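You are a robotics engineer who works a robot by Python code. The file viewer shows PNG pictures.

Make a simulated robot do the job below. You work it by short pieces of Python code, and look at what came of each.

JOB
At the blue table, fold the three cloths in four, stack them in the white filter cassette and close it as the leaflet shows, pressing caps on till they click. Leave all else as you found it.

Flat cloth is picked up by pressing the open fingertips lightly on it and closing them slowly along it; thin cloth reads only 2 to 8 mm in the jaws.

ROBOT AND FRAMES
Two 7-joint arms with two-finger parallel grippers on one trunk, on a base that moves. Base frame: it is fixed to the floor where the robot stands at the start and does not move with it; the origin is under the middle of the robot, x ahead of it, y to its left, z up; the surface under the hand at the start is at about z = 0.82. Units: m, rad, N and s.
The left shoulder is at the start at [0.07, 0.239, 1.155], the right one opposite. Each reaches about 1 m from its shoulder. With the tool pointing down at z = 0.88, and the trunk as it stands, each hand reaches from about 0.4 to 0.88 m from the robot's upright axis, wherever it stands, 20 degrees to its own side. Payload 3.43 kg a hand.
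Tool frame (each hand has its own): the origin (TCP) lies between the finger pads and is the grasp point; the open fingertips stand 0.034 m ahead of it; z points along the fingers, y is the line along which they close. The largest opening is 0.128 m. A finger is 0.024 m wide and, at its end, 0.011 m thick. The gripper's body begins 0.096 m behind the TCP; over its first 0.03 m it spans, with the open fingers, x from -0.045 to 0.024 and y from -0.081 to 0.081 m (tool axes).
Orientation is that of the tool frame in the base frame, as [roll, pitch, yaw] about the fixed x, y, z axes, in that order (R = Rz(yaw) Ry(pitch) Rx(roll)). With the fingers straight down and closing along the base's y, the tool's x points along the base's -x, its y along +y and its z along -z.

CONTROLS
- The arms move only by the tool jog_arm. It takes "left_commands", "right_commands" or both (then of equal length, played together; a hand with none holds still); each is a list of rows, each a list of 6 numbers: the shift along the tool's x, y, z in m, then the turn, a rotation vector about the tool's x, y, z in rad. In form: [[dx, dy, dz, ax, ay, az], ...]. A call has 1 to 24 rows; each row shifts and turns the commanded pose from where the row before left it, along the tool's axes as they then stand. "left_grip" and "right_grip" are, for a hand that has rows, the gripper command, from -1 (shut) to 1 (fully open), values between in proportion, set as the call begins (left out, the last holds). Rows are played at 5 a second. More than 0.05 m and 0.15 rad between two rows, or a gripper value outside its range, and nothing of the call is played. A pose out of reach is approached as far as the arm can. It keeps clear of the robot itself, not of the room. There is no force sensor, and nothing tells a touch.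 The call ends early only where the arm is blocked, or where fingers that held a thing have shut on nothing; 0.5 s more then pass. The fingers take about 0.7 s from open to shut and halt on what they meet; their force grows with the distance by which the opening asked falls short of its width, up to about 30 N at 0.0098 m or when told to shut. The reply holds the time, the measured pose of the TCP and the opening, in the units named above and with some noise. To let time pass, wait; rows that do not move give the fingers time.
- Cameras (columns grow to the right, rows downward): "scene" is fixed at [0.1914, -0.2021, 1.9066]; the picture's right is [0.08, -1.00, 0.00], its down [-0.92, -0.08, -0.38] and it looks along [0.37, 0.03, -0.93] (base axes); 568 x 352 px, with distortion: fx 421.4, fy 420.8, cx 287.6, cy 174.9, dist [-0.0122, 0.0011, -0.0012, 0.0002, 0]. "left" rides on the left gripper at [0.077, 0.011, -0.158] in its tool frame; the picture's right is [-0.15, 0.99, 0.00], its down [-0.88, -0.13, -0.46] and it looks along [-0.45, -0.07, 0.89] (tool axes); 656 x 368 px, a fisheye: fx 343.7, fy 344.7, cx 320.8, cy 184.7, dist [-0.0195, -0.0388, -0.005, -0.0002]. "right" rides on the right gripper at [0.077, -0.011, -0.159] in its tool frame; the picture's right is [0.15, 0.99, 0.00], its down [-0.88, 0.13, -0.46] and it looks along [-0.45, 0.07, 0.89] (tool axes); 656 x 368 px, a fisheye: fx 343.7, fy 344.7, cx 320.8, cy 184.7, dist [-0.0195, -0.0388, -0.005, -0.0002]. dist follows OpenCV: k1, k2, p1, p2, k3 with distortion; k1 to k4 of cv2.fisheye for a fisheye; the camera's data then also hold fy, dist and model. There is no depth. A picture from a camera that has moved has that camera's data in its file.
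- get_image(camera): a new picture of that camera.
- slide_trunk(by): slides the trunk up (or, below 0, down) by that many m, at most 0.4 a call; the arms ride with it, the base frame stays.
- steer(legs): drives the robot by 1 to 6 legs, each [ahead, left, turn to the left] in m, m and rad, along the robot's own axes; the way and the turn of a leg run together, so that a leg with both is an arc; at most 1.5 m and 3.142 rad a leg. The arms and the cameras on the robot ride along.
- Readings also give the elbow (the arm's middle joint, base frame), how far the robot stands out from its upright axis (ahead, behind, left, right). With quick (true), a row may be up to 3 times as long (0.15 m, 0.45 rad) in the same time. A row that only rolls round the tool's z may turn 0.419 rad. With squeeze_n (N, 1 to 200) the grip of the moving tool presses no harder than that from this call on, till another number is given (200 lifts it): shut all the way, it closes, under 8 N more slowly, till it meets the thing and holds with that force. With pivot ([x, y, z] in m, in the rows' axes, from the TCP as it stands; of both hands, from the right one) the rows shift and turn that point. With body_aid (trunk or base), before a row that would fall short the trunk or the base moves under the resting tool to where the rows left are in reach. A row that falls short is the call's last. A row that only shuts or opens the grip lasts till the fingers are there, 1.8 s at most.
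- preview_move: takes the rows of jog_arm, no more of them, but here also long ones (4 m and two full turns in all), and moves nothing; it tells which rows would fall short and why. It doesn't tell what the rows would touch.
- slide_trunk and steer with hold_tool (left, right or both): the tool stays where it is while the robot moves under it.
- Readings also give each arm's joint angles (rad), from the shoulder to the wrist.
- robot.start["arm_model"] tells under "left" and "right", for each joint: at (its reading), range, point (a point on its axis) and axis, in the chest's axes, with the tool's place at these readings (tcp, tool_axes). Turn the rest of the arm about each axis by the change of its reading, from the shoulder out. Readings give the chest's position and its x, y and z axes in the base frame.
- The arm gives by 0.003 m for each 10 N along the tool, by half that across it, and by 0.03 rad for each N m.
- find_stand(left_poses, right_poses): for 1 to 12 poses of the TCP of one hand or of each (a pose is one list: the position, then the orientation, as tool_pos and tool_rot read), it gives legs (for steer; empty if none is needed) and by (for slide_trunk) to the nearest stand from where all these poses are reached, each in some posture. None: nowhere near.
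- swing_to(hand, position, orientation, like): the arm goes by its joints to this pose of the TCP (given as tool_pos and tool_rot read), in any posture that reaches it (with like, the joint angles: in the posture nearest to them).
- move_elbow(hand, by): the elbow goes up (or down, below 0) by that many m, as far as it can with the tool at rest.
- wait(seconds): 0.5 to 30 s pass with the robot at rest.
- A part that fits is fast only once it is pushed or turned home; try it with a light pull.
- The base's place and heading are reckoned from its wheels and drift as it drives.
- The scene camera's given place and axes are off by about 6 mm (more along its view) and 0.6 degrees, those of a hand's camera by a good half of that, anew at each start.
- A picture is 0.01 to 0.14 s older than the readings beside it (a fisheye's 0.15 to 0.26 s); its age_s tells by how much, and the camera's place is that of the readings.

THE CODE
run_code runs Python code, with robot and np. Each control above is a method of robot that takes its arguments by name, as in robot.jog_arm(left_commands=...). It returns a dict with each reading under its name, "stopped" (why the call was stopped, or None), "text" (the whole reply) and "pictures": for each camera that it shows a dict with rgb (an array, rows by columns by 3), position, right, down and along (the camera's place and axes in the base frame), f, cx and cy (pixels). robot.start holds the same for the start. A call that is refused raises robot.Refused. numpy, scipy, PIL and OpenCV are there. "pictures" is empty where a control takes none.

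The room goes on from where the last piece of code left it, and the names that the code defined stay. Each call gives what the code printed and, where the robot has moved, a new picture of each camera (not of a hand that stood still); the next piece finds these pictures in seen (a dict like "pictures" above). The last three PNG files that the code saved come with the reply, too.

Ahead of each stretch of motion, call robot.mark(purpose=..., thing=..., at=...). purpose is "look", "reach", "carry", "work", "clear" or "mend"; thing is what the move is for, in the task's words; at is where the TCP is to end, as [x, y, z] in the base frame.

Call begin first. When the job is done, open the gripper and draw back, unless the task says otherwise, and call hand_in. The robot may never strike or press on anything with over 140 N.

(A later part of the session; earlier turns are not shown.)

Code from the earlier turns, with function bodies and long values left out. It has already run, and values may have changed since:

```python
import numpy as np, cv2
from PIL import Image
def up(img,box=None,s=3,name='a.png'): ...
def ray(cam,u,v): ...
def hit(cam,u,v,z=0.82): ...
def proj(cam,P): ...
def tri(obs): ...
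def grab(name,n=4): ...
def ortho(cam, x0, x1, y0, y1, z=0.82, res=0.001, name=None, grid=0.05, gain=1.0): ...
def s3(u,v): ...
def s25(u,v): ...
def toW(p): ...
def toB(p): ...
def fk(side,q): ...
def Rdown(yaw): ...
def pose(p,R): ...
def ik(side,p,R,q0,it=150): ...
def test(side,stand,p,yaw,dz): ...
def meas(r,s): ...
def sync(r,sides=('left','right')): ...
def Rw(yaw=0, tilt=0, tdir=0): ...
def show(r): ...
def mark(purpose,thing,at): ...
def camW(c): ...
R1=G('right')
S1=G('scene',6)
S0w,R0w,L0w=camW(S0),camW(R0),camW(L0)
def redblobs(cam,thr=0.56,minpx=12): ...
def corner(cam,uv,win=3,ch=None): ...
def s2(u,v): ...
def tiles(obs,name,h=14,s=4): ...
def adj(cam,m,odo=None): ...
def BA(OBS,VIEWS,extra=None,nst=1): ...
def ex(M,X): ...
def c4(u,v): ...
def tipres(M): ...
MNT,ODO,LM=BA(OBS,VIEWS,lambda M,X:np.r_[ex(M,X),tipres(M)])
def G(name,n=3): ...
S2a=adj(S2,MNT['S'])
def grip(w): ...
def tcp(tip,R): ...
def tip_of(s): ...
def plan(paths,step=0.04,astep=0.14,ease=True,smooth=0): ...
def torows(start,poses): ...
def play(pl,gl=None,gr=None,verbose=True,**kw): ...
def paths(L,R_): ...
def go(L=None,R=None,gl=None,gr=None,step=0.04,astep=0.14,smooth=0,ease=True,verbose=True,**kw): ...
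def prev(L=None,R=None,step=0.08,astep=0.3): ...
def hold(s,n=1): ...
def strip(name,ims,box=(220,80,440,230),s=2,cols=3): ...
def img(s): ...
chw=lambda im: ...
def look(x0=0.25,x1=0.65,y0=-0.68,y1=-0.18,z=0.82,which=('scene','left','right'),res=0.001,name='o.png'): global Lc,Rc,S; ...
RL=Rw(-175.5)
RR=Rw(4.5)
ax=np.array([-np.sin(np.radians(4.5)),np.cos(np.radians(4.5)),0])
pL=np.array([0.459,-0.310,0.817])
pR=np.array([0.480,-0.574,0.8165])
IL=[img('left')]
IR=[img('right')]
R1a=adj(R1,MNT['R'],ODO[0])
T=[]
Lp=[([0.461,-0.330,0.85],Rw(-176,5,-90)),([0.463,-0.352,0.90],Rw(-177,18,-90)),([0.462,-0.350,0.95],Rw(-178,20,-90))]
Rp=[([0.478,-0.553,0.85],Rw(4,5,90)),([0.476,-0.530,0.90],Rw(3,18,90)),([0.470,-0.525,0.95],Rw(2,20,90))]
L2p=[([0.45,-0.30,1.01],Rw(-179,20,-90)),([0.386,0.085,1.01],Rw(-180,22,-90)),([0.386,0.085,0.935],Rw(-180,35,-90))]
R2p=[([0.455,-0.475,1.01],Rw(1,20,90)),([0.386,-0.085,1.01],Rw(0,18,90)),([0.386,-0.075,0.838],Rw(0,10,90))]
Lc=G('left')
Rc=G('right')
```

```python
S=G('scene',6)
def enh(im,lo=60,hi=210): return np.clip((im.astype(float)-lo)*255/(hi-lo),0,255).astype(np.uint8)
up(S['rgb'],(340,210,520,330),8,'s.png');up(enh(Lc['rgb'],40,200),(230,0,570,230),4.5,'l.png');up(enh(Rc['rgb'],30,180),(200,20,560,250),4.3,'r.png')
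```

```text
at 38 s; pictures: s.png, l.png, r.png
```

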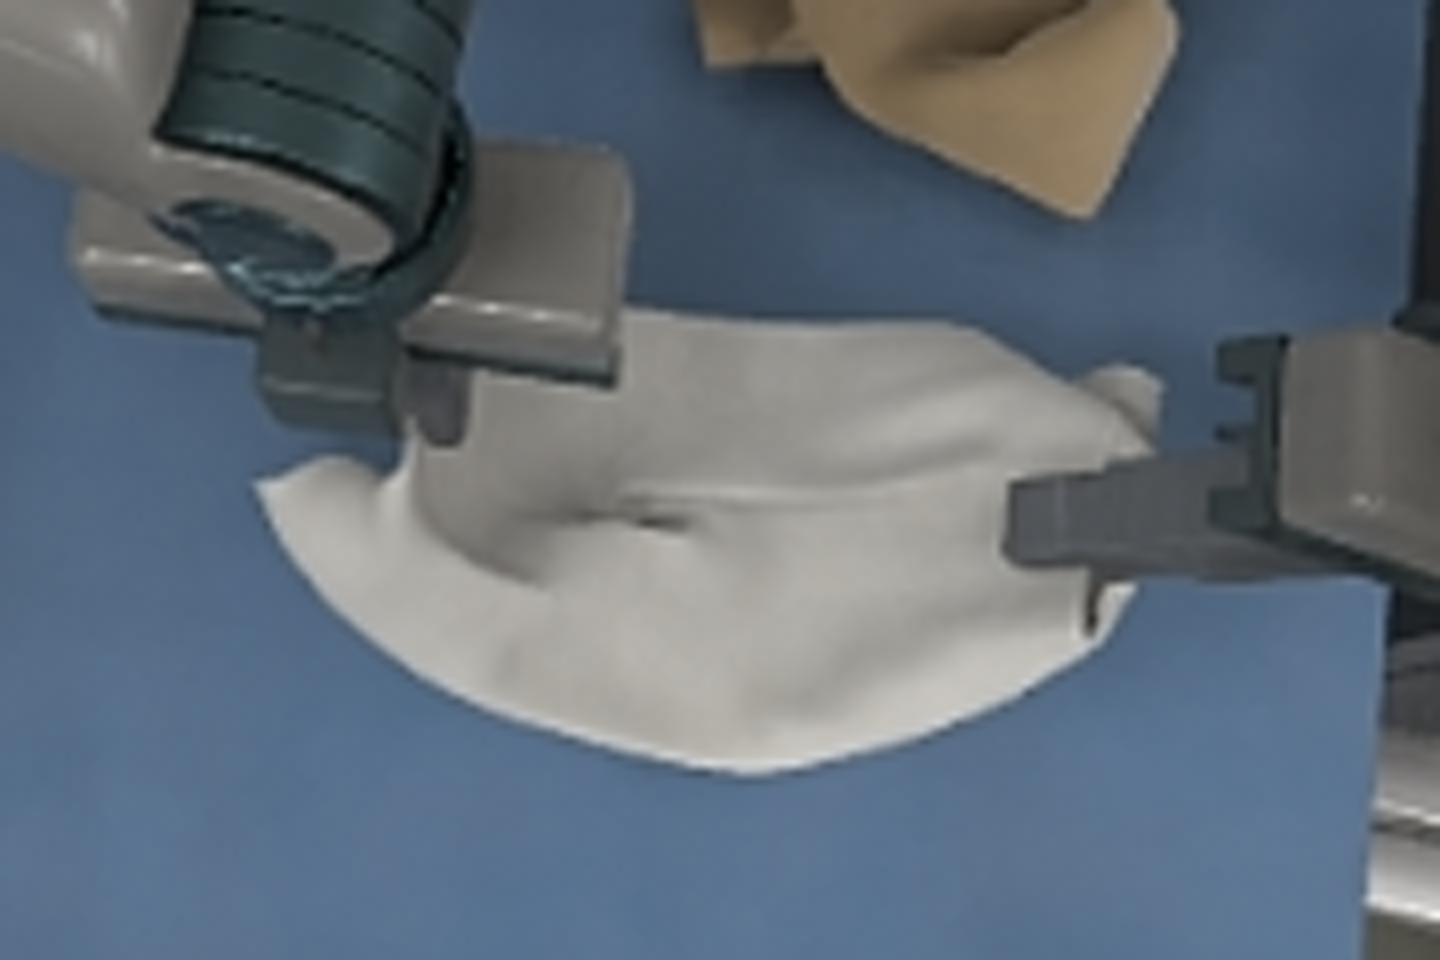

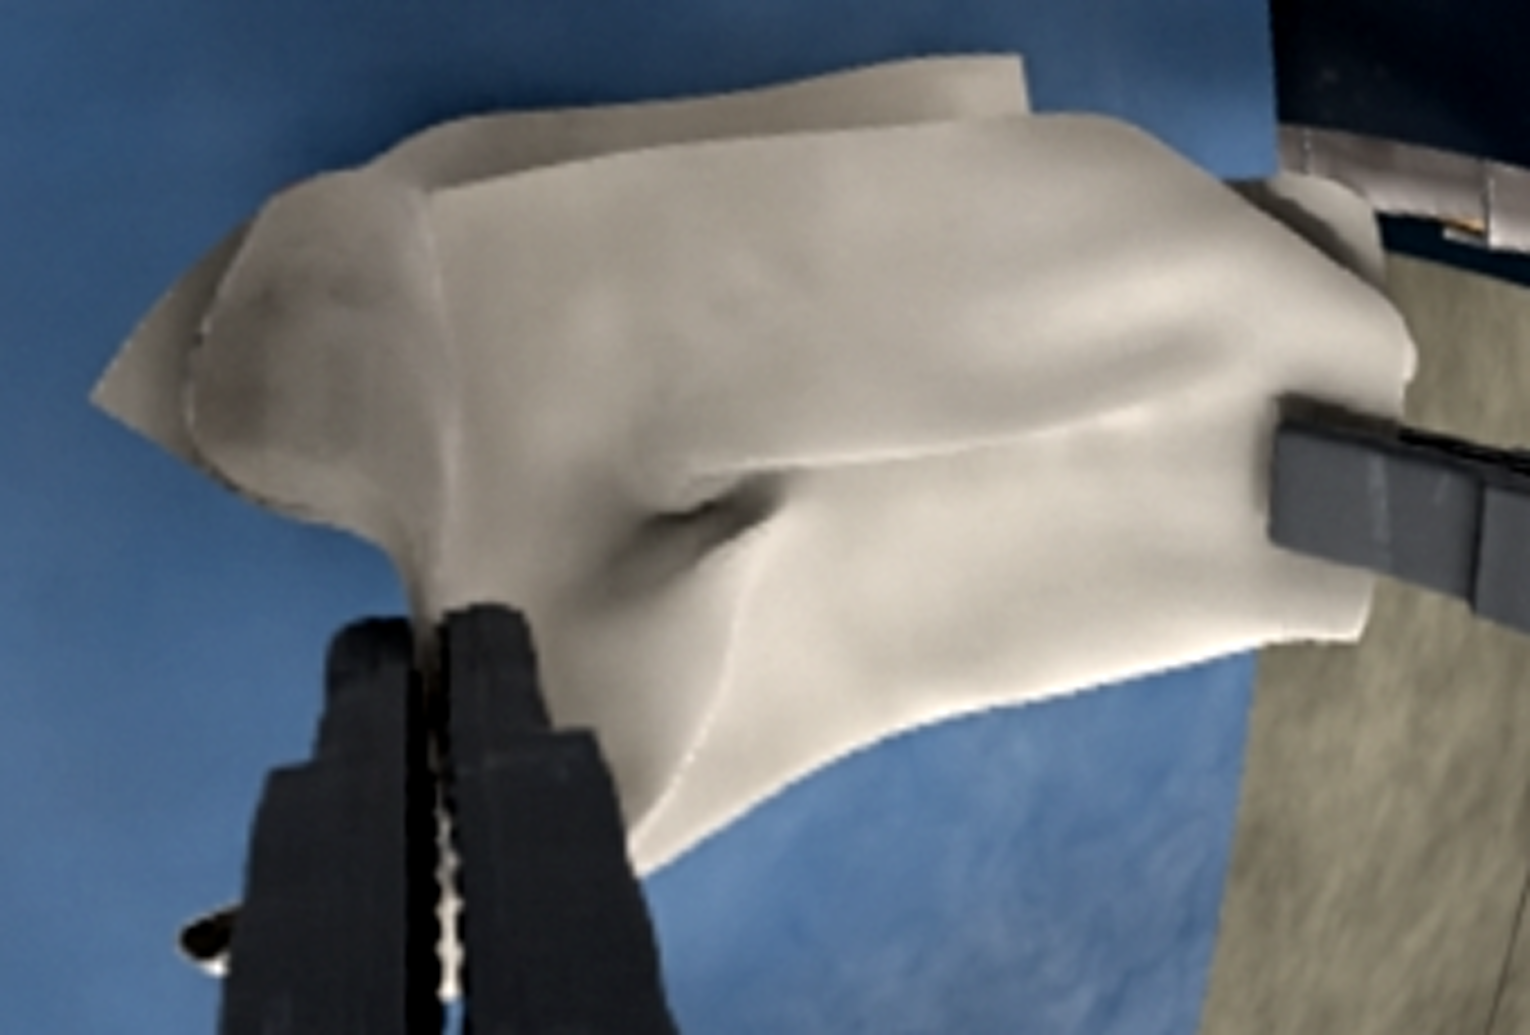

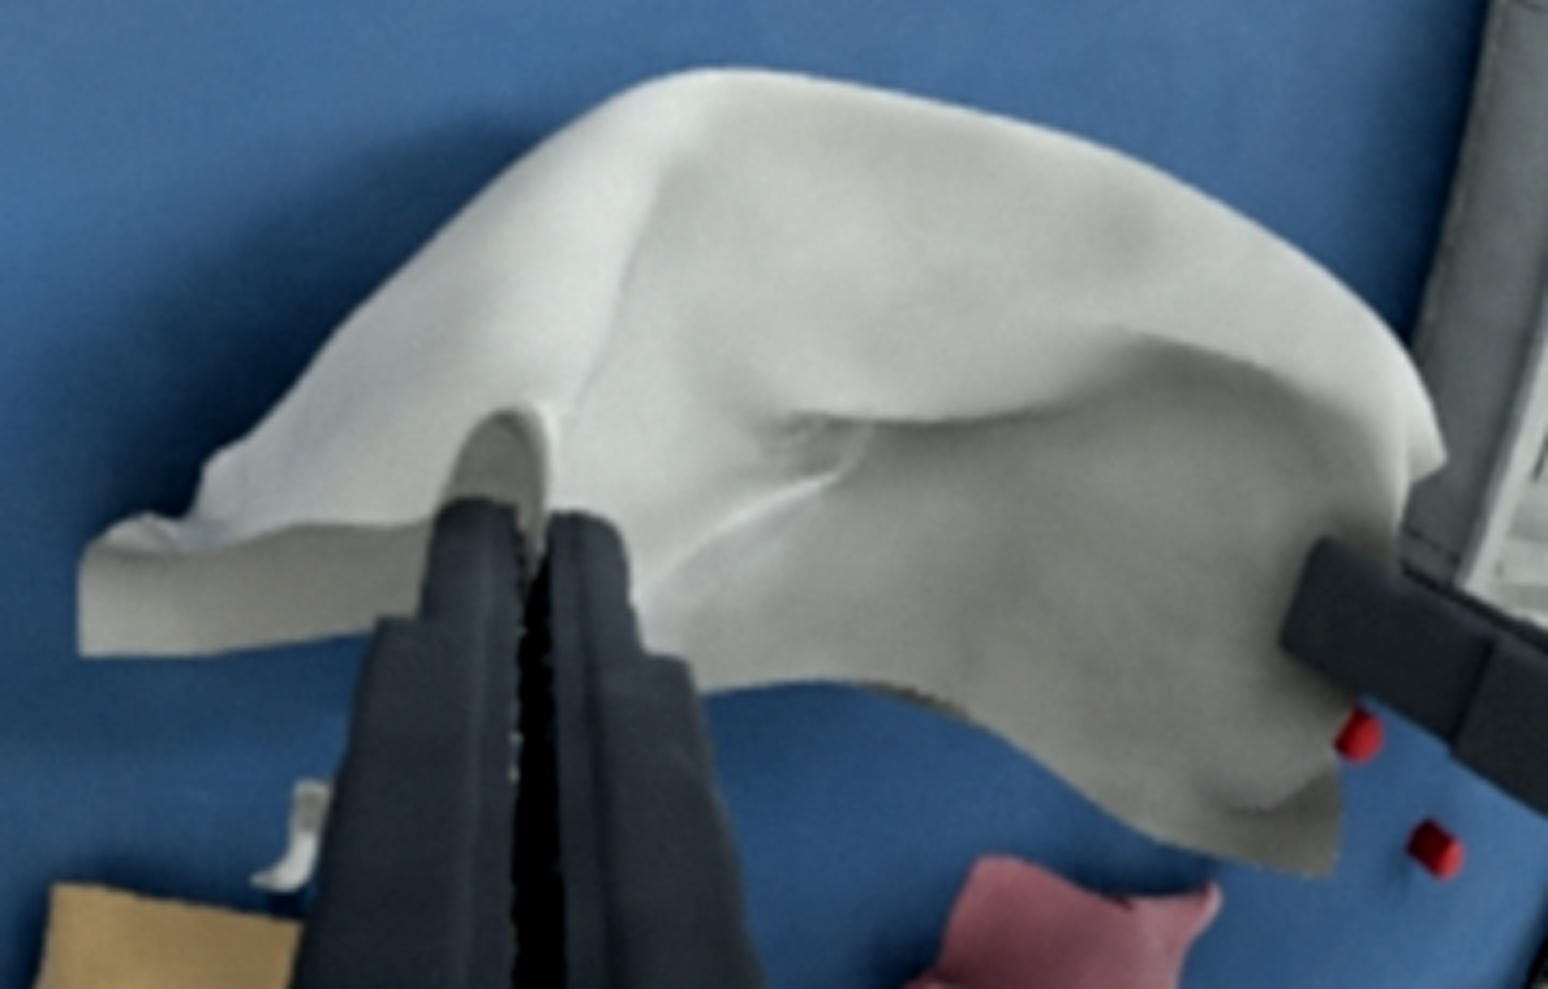

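```python
print(tri([(Rc,*s2(438,344)),(Lc,*s2(915,25))]))
Lp=[([0.462,-0.345,0.90],Rw(-177,18,-90)),([0.458,-0.322,0.85],Rw(-176,5,-90)),([0.455,-0.315,0.826],RL)]
Rp=[([0.474,-0.530,0.90],Rw(3,18,90)),([0.475,-0.550,0.85],Rw(4,5,90)),([0.474,-0.553,0.822],RR)]
mark('mend','white cloth',tcp(*Rp[-1]))
go(Lp,Rp,step=0.02,astep=0.1,smooth=1)
go(None,[([0.475,-0.565,0.823],RR),([0.476,-0.575,0.85],RR)],None,0.08,step=0.008)
look(0.33,0.60,-0.65,-0.23,z=0.823,res=0.0008)
up(enh(Rc['rgb'],30,180),(150,0,656,300),3,'r.png')
```

```text
(array([ 0.54579602, -0.57097406,  0.82204804]), [0.0002, 0.0002])
t=40.5 stopped=None
 l p=[ 0.4542 -0.3141  0.861 ] tip=[ 0.4543 -0.314   0.827 ] err_mm=[-0.8  0.9  1. ] err_deg=[ 0.1 -0.1 -0. ] w=0.0032 q=[ 1.24  0.18 -1.98  1.67  1.17 -1.16 -1.42] el=[ 0.44 -0.01  1.25]
 r p=[ 0.4735 -0.5521  0.8572] tip=[ 0.4734 -0.5519  0.8232] err_mm=[-0.5  0.9  1.2] err_deg=[ 0.3  0.  -0.2] w=0.0024 q=[ 1.12  0.79 -1.8   1.83 -2.05  1.14 -2.04] el=[ 0.33 -0.82  1.25]
t=43.2 stopped=None
 l p=[ 0.4545 -0.3144  0.8611] tip=[ 0.4546 -0.3143  0.8271] err_mm=[-0.5  0.6  1.1] err_deg=[ 0.1 -0.2 -0. ] w=0.0032 q=[ 1.24  0.18 -1.98  1.66  1.17 -1.16 -1.42] el=[ 0.44 -0.01  1.25]
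 r p=[ 0.4754 -0.5744  0.885 ] tip=[ 0.4753 -0.5744  0.851 ] err_mm=[-0.6  0.6  1. ] err_deg=[ 0.   0.1 -0.2] w=0.0801 q=[ 1.17  0.85 -1.79  1.87 -2.02  1.17 -2.08] el=[ 0.32 -0.84  1.27]
at 43 s; pictures: scene, right, left, o.png, r.png
```

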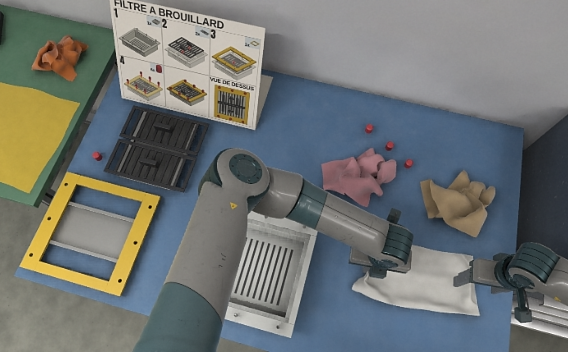

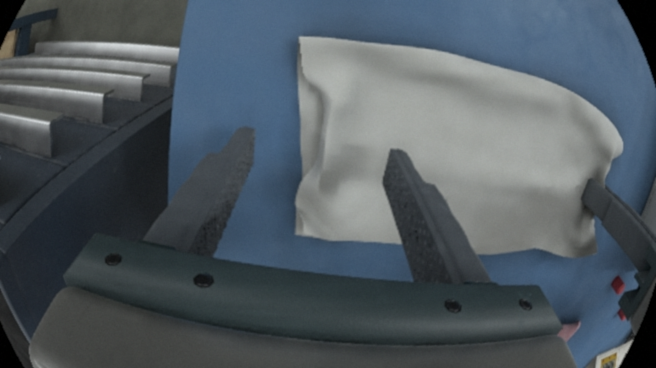

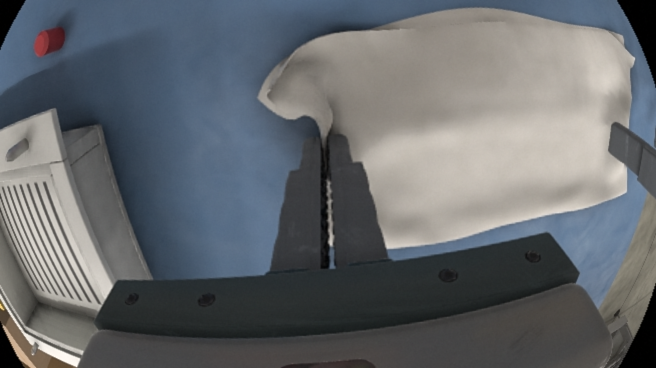

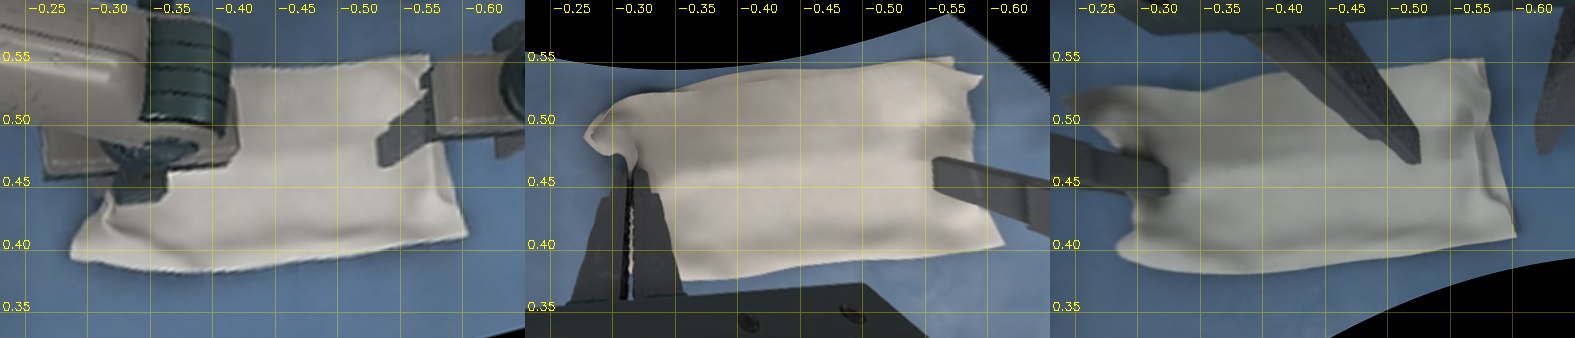

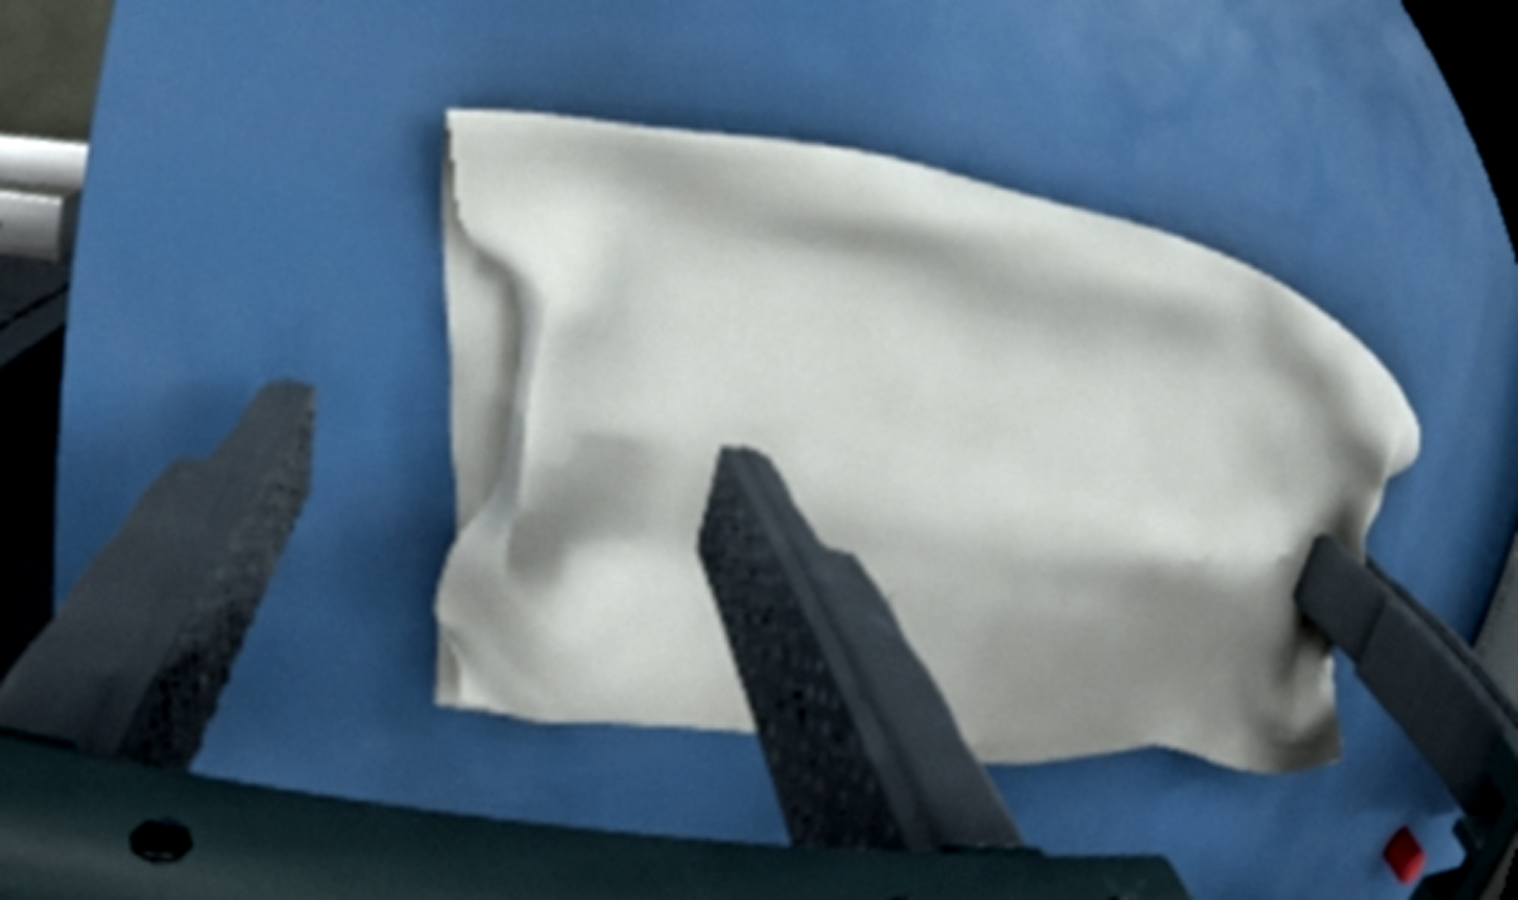

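```python
RR2=Rw(7,2,97); ax=np.array([-np.sin(np.radians(7)),np.cos(np.radians(7)),0])
pR=np.array([0.491,-0.550,0.8175])
mark('mend','white cloth',tcp(pR,RR2))
go(None,[(pR+[0,0,0.018],RR2),(pR,RR2)],None,0.076,step=[0.02,0.008])
IR=[img('right')]
for i,w in enumerate((0.056,0.036,0.016)):
    go(None,[(pR+ax*0.008*(i+1)-[0,0,0.0003*(i+1)],RR2)],None,w,squeeze_n=15)
    IR.append(img('right'))
strip('t.png',[enh(i,30,180) for i in IR],box=(200,20,460,270),cols=2,s=2.5)
```

```text
t=44.4 stopped=None
 l p=[ 0.4541 -0.3143  0.8616] tip=[ 0.4542 -0.3143  0.8276] err_mm=[-0.9  0.7  1.6] err_deg=[ 0.1 -0.2 -0. ] w=0.0032 q=[ 1.24  0.18 -1.98  1.66  1.17 -1.16 -1.42] el=[ 0.44 -0.01  1.25]
 r p=[ 0.4899 -0.5508  0.8553] tip=[ 0.4899 -0.5499  0.8213] err_mm=[-1.3  0.4  3.8] err_deg=[-0.4 -0.3 -0.1] w=0.0763 q=[ 1.12  0.78 -1.79  1.77 -2.01  1.11 -2.14] el=[ 0.33 -0.81  1.25]
t=45.7 stopped=None
 l p=[ 0.4542 -0.3144  0.8612] tip=[ 0.4543 -0.3143  0.8272] err_mm=[-0.8  0.6  1.2] err_deg=[ 0.1 -0.2 -0. ] w=0.0032 q=[ 1.24  0.18 -1.98  1.66  1.17 -1.16 -1.42] el=[ 0.44 -0.01  1.25]
 r p=[ 0.4907 -0.5447  0.8548] tip=[ 0.4907 -0.544   0.8208] err_mm=[ 0.6 -1.4  3.6] err_deg=[-0.8 -0.1 -0.3] w=0.0574 q=[ 1.13  0.76 -1.79  1.76 -2.02  1.12 -2.13] el=[ 0.33 -0.81  1.25]
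t=46.7 stopped=None
 l p=[ 0.4542 -0.3143  0.8613] tip=[ 0.4543 -0.3142  0.8273] err_mm=[-0.8  0.7  1.3] err_deg=[ 0.1 -0.2 -0. ] w=0.0032 q=[ 1.24  0.18 -1.98  1.66  1.17 -1.16 -1.42] el=[ 0.44 -0.01  1.25]
 r p=[ 0.4895 -0.5358  0.8548] tip=[ 0.4894 -0.5348  0.8208] err_mm=[ 0.3 -0.5  3.9] err_deg=[-0.3 -0.  -0.1] w=0.0395 q=[ 1.12  0.75 -1.78  1.77 -2.02  1.12 -2.12] el=[ 0.34 -0.8   1.24]
t=47.7 stopped=None
 l p=[ 0.4542 -0.3141  0.8613] tip=[ 0.4544 -0.314   0.8273] err_mm=[-0.8  0.9  1.3] err_deg=[ 0.1 -0.2 -0. ] w=0.0032 q=[ 1.24  0.18 -1.98  1.66  1.17 -1.16 -1.42] el=[ 0.44 -0.01  1.25]
 r p=[ 0.4885 -0.5258  0.855 ] tip=[ 0.4884 -0.5244  0.821 ] err_mm=[0.3 1.6 4.4] err_deg=[ 0.2 -0.1 -0.2] w=0.0161 q=[ 1.12  0.74 -1.78  1.77 -2.02  1.12 -2.1 ] el=[ 0.34 -0.8   1.24]
at 48 s; pictures: scene, right, t.png
```

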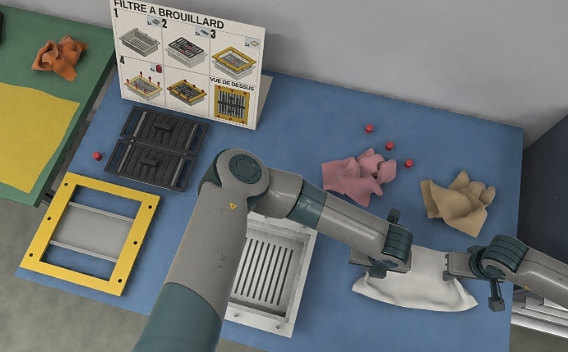

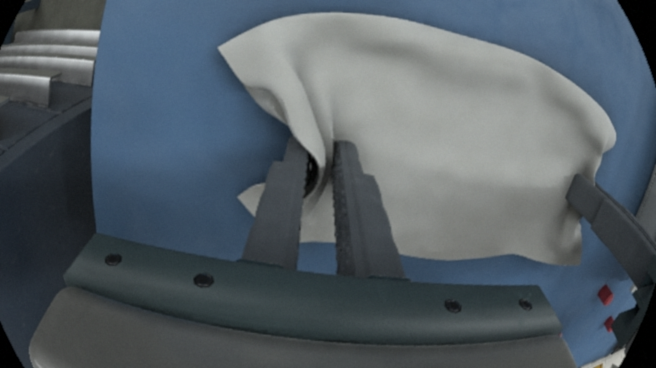

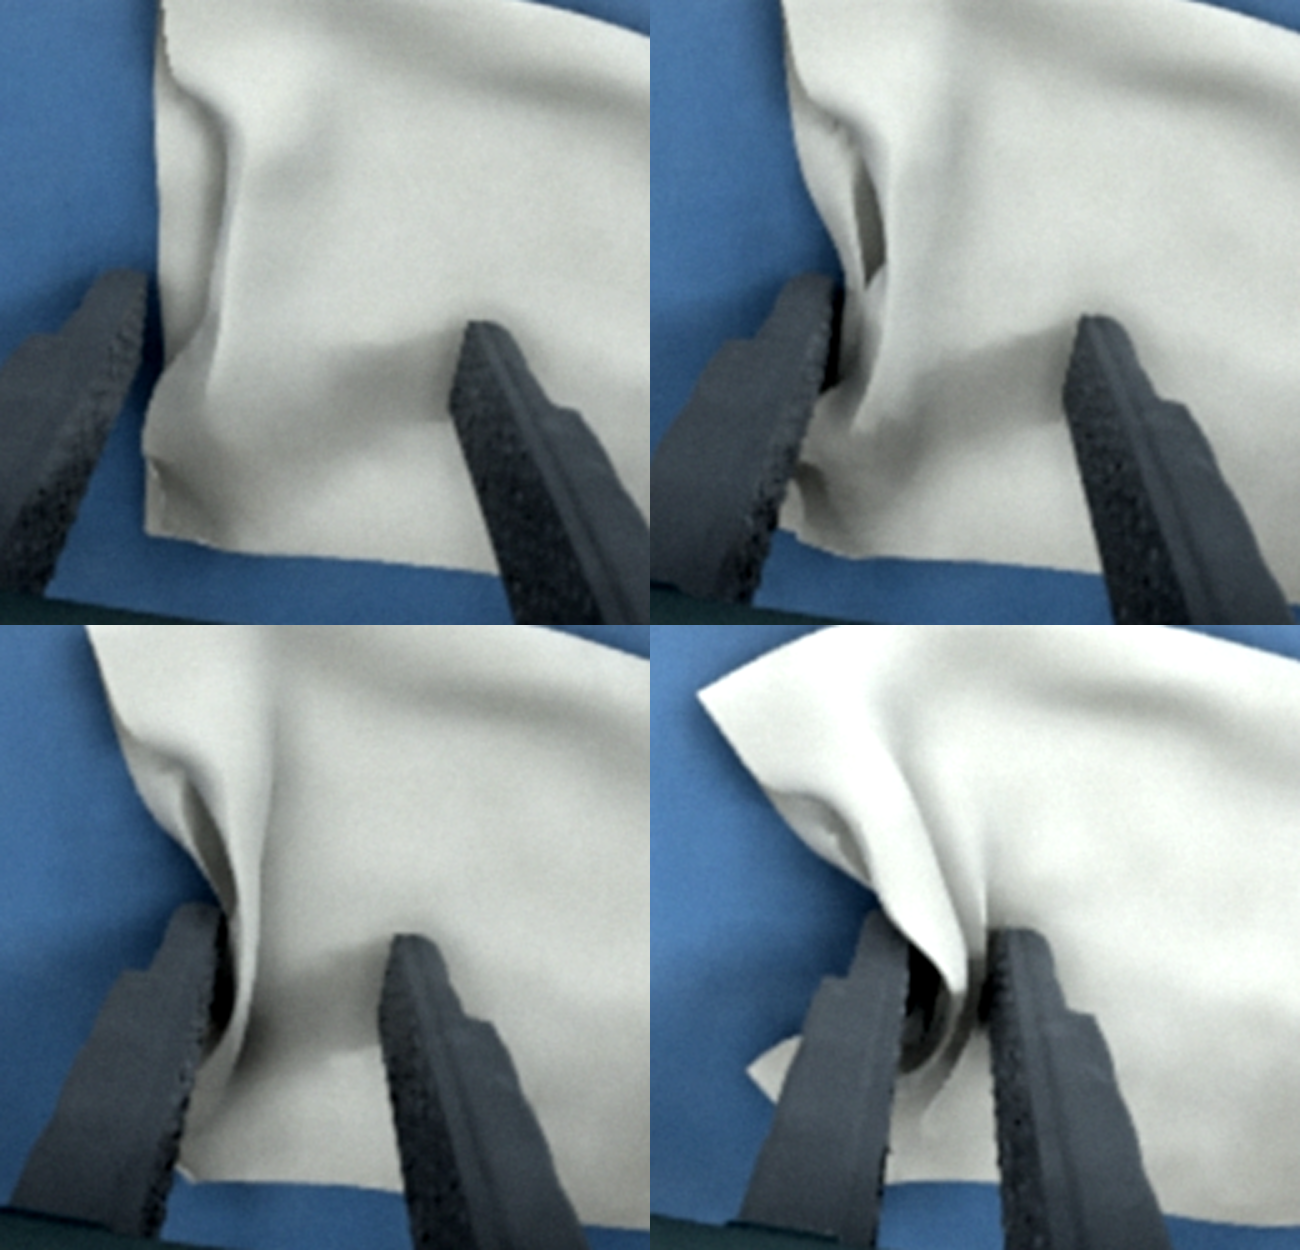

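```python
go(None,[(pR+ax*0.027,RR2)],None,0)
Lp=[([0.457,-0.322,0.85],Rw(-176,5,-90)),([0.460,-0.338,0.90],Rw(-177,18,-90)),([0.455,-0.325,0.95],Rw(-178,20,-90))]
Rp=[([0.486,-0.520,0.85],Rw(6,7,90)),([0.483,-0.507,0.90],Rw(4,18,90)),([0.472,-0.495,0.95],Rw(2,20,90))]
mark('carry','white cloth',tcp(*Lp[-1]))
go(Lp,Rp,step=0.02,astep=0.1,smooth=1)
Lc=G('left');Rc=G('right');up(Lc['rgb'],None,2,'l.png');up(Rc['rgb'],None,2,'r.png')
```

```text
t=48.6 stopped=None
 l p=[ 0.4542 -0.3145  0.8614] tip=[ 0.4543 -0.3144  0.8274] err_mm=[-0.8  0.5  1.4] err_deg=[ 0.1 -0.2 -0. ] w=0.0032 q=[ 1.24  0.18 -1.98  1.66  1.17 -1.16 -1.42] el=[ 0.44 -0.01  1.25]
 r p=[ 0.4878 -0.5234  0.8551] tip=[ 0.4879 -0.5222  0.8211] err_mm=[-0.   0.9  3.6] err_deg=[ 0.  -0.4 -0.2] w=0.0115 q=[ 1.12  0.74 -1.78  1.78 -2.03  1.13 -2.09] el=[ 0.34 -0.8   1.24]
t=50.8 stopped=None
 l p=[ 0.4544 -0.3132  0.9825] tip=[ 0.4543 -0.3248  0.9505] err_mm=[-0.6  0.2  0.6] err_deg=[0.  0.1 0. ] w=0.0032 q=[ 1.35  0.43 -1.84  1.96  1.22 -0.98 -1.49] el=[0.43 0.09 1.3 ]
 r p=[ 0.4712 -0.5062  0.9834] tip=[ 0.4713 -0.4946  0.9514] err_mm=[-0.8  0.5  1.5] err_deg=[-0.1 -0.1 -0.3] w=0.0077 q=[ 1.21  0.95 -1.64  2.02 -1.76  1.03 -2.12] el=[ 0.3  -0.86  1.3 ]
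at 51 s; pictures: scene, right, left, l.png, r.png
```

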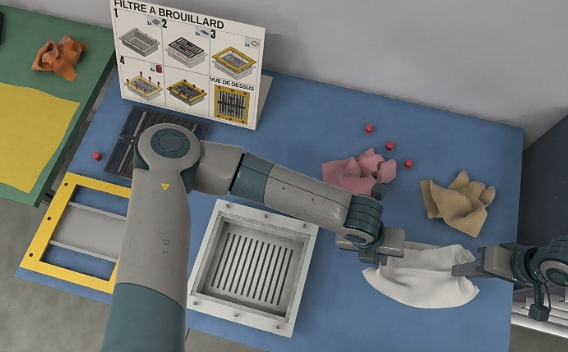

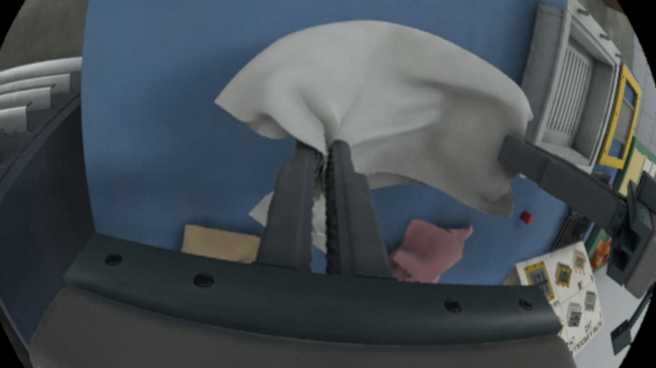

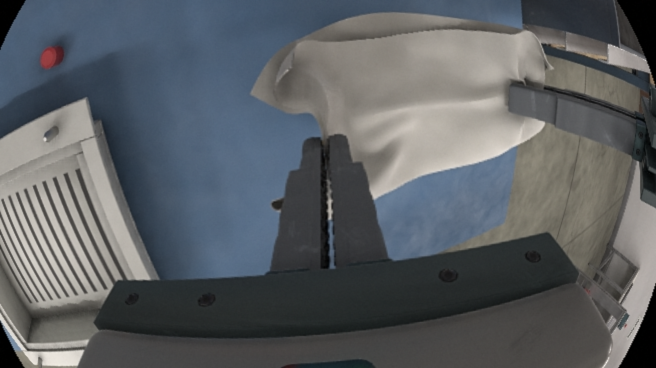

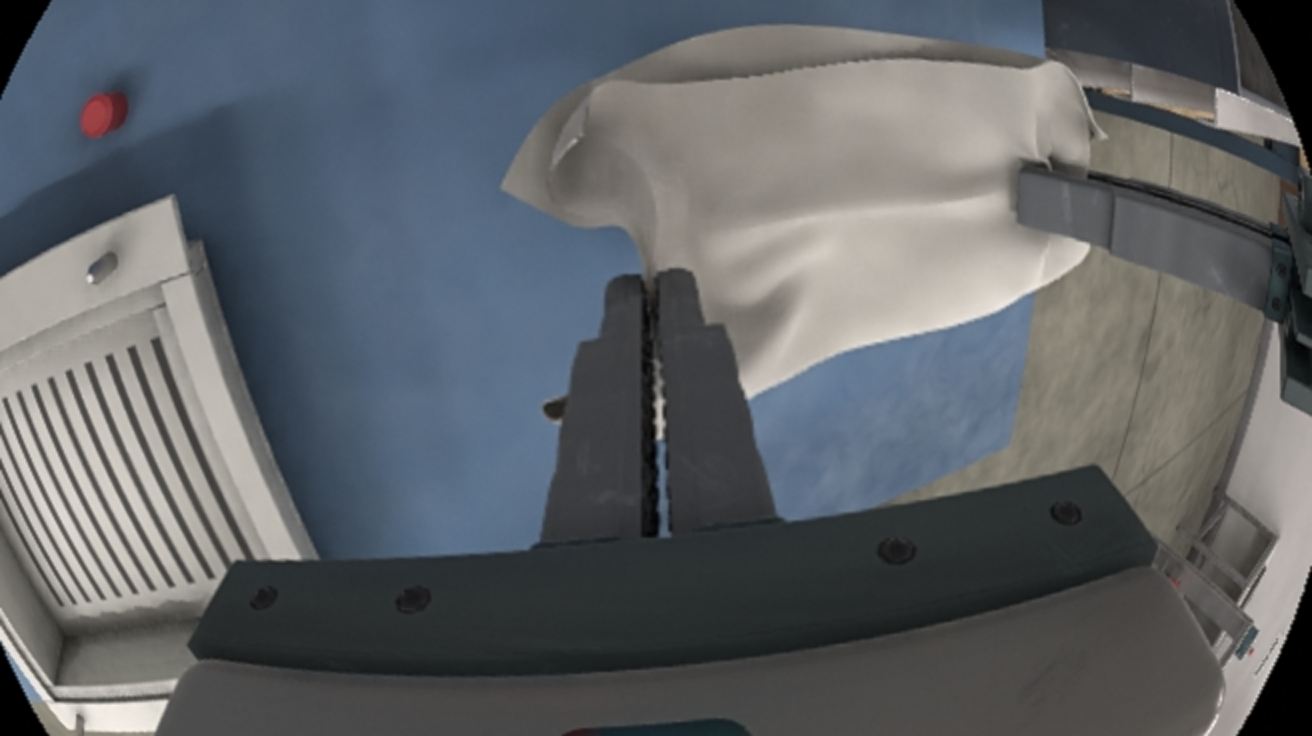

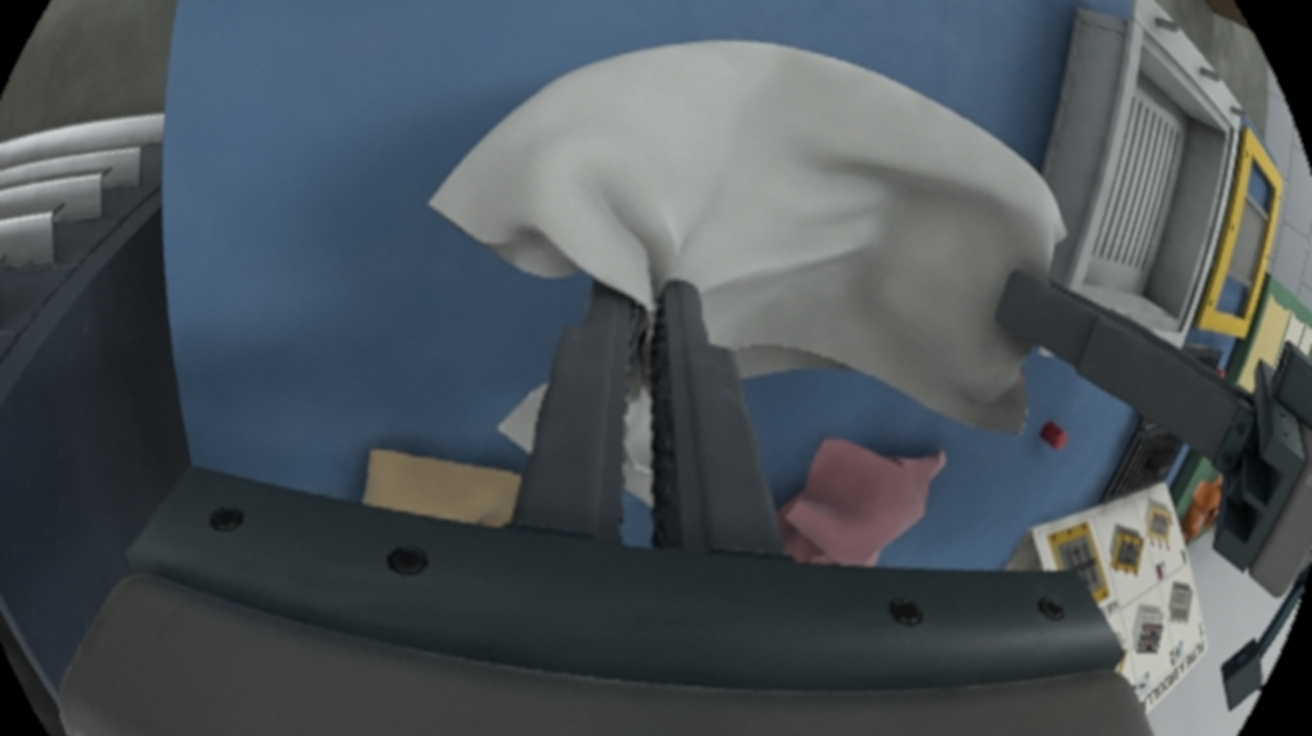

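```python
Lp=[([0.44,-0.27,1.0],Rw(-179,20,-90)),([0.395,0.0,1.01],Rw(-180,20,-90)),([0.388,0.085,1.0],Rw(-180,24,-90)),([0.388,0.085,0.96],Rw(-180,32,-90)),([0.388,0.078,0.93],Rw(-180,38,-90))]
Rp=[([0.452,-0.44,1.0],Rw(1,20,90)),([0.40,-0.165,1.01],Rw(0,20,90)),([0.393,-0.075,0.985],Rw(0,16,90)),([0.393,-0.062,0.90],Rw(0,8,90)),([0.393,-0.056,0.838],Rw(0,2,90))]
r=prev(Lp,Rp,step=0.04,astep=0.14)
if 'short' not in r['text']:
    mark('carry','white cloth',tcp(*Rp[-1]))
    go(Lp,Rp,step=[0.03,0.035,0.03,0.022,0.015],astep=0.1,smooth=2)
    Lc=G('left');Rc=G('right');up(Lc['rgb'],None,2,'l.png');up(Rc['rgb'],None,2,'r.png')
```

```text
every row is in reach
t=57.2 stopped=None
 l p=[0.3864 0.0995 0.9574] tip=[0.3863 0.0786 0.9306] err_mm=[-1.6  0.6  0.6] err_deg=[-0.   0.1 -0. ] w=0.0032 q=[ 0.16  1.3  -0.62  1.85  1.87 -1.02 -3.  ] el=[0.09 0.35 1.27]
 r p=[ 0.3938 -0.0566  0.8724] tip=[ 0.3939 -0.0554  0.8384] err_mm=[0.8 0.6 0.4] err_deg=[-0.1 -0.1 -0.2] w=0.0077 q=[ 1.09 -0.26 -1.84  1.3  -2.    1.3  -1.46] el=[ 0.4  -0.39  1.2 ]
at 57 s; pictures: scene, right, left, l.png, r.png
```

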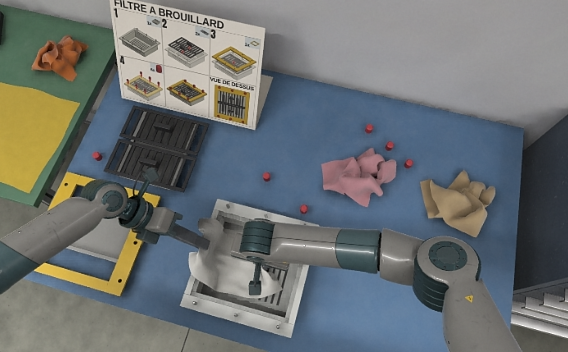

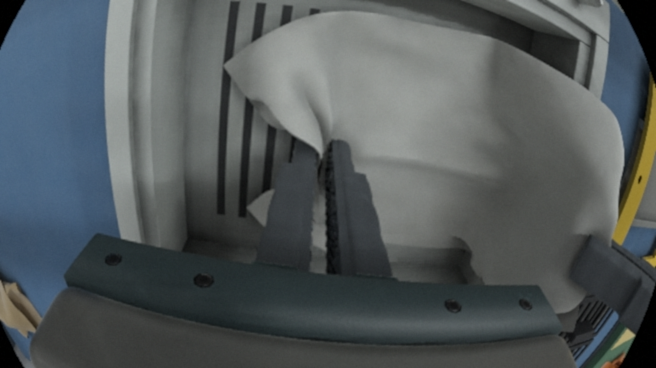

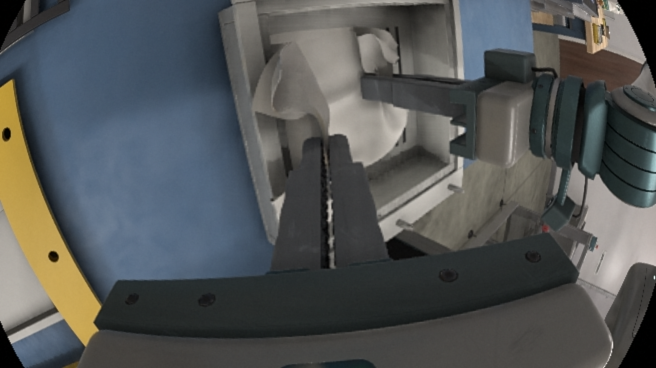

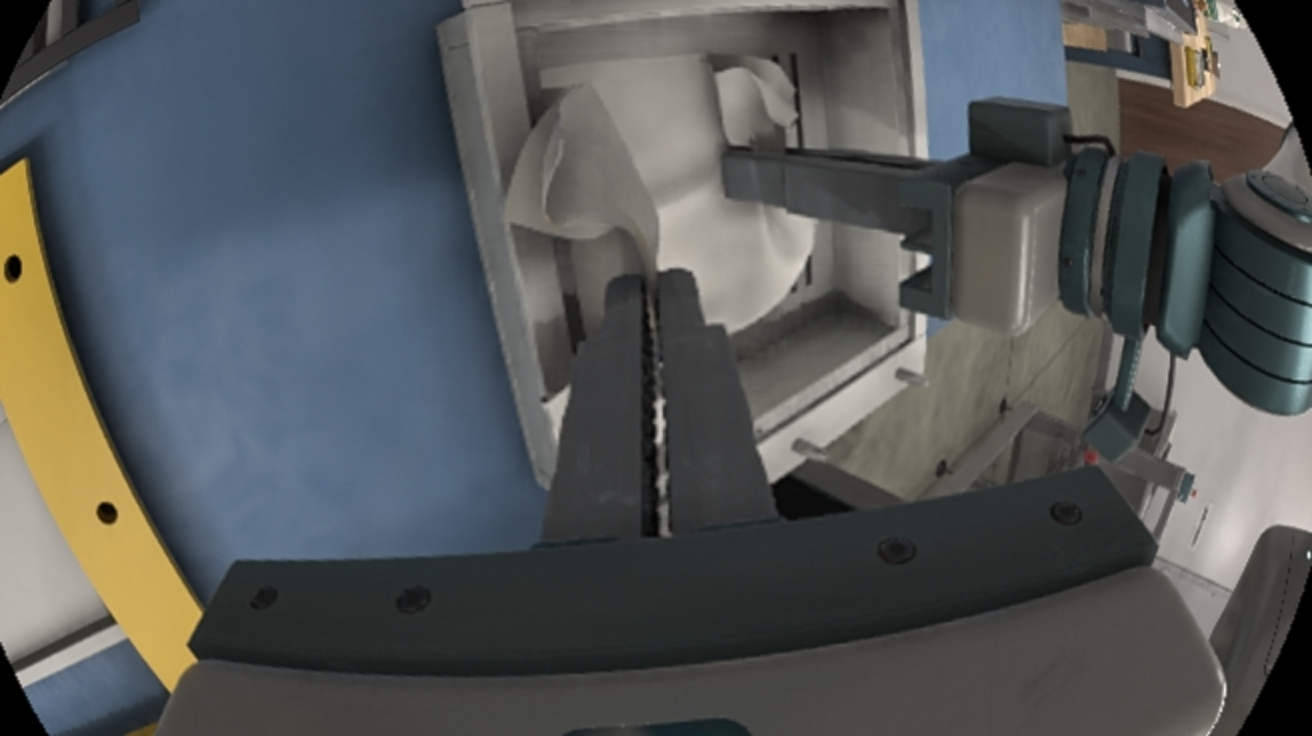

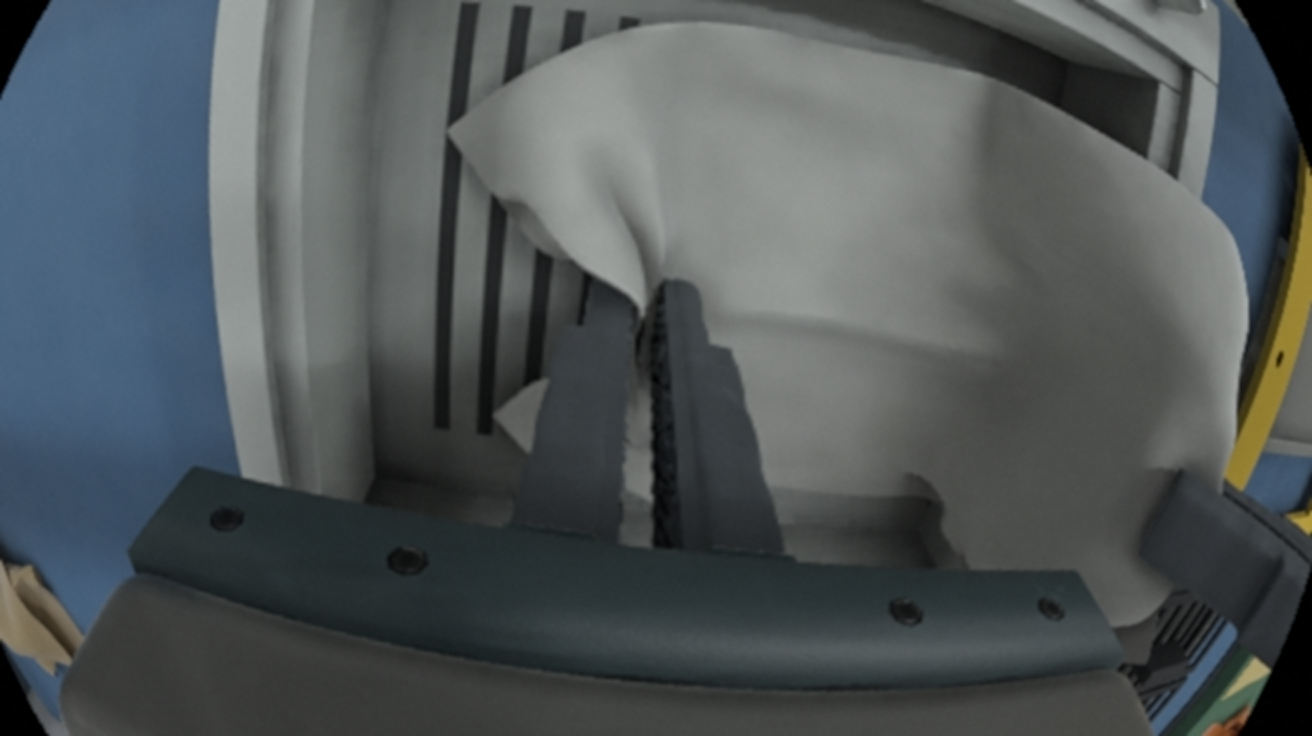

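```python
mark('clear','white cloth',[0.393,-0.08,0.91])
go(None,[([0.393,-0.057,0.829],Rw(0))],step=0.01,verbose=False)
go(None,[([0.393,-0.068,0.829],Rw(0))],None,0.035)
go(None,[([0.393,-0.080,0.829],Rw(0)),([0.393,-0.082,0.87],Rw(0))],None,0.06,step=[0.006,0.02])
Lc=G('left');Rc=G('right');up(enh(Lc['rgb'],30,200),(200,0,520,250),4,'l.png');up(enh(Rc['rgb'],20,170),None,2,'r.png')
```

```text
t=58.7 stopped=None
 l p=[0.3864 0.0997 0.9573] tip=[0.3863 0.0788 0.9305] err_mm=[-1.6  0.8  0.5] err_deg=[-0.   0.1 -0. ] w=0.0032 q=[ 0.16  1.3  -0.62  1.85  1.87 -1.02 -3.  ] el=[0.09 0.35 1.27]
 r p=[ 0.3931 -0.0672  0.8636] tip=[ 0.3931 -0.0672  0.8296] err_mm=[0.1 0.8 0.6] err_deg=[-0.   0.1 -0.3] w=0.0347 q=[ 1.09 -0.26 -1.86  1.29 -1.99  1.31 -1.46] el=[ 0.39 -0.39  1.2 ]
t=60.5 stopped=None
 l p=[0.3865 0.0995 0.9573] tip=[0.3864 0.0786 0.9305] err_mm=[-1.5  0.6  0.5] err_deg=[-0.   0.1 -0. ] w=0.0032 q=[ 0.16  1.3  -0.62  1.85  1.87 -1.02 -3.  ] el=[0.09 0.35 1.27]
 r p=[ 0.3936 -0.0812  0.9047] tip=[ 0.3935 -0.0812  0.8707] err_mm=[0.6 0.8 0.7] err_deg=[-0.1  0.1 -0.3] w=0.0598 q=[ 1.16 -0.22 -1.82  1.42 -1.96  1.37 -1.41] el=[ 0.41 -0.41  1.22]
at 60 s; pictures: scene, right, l.png, r.png
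```

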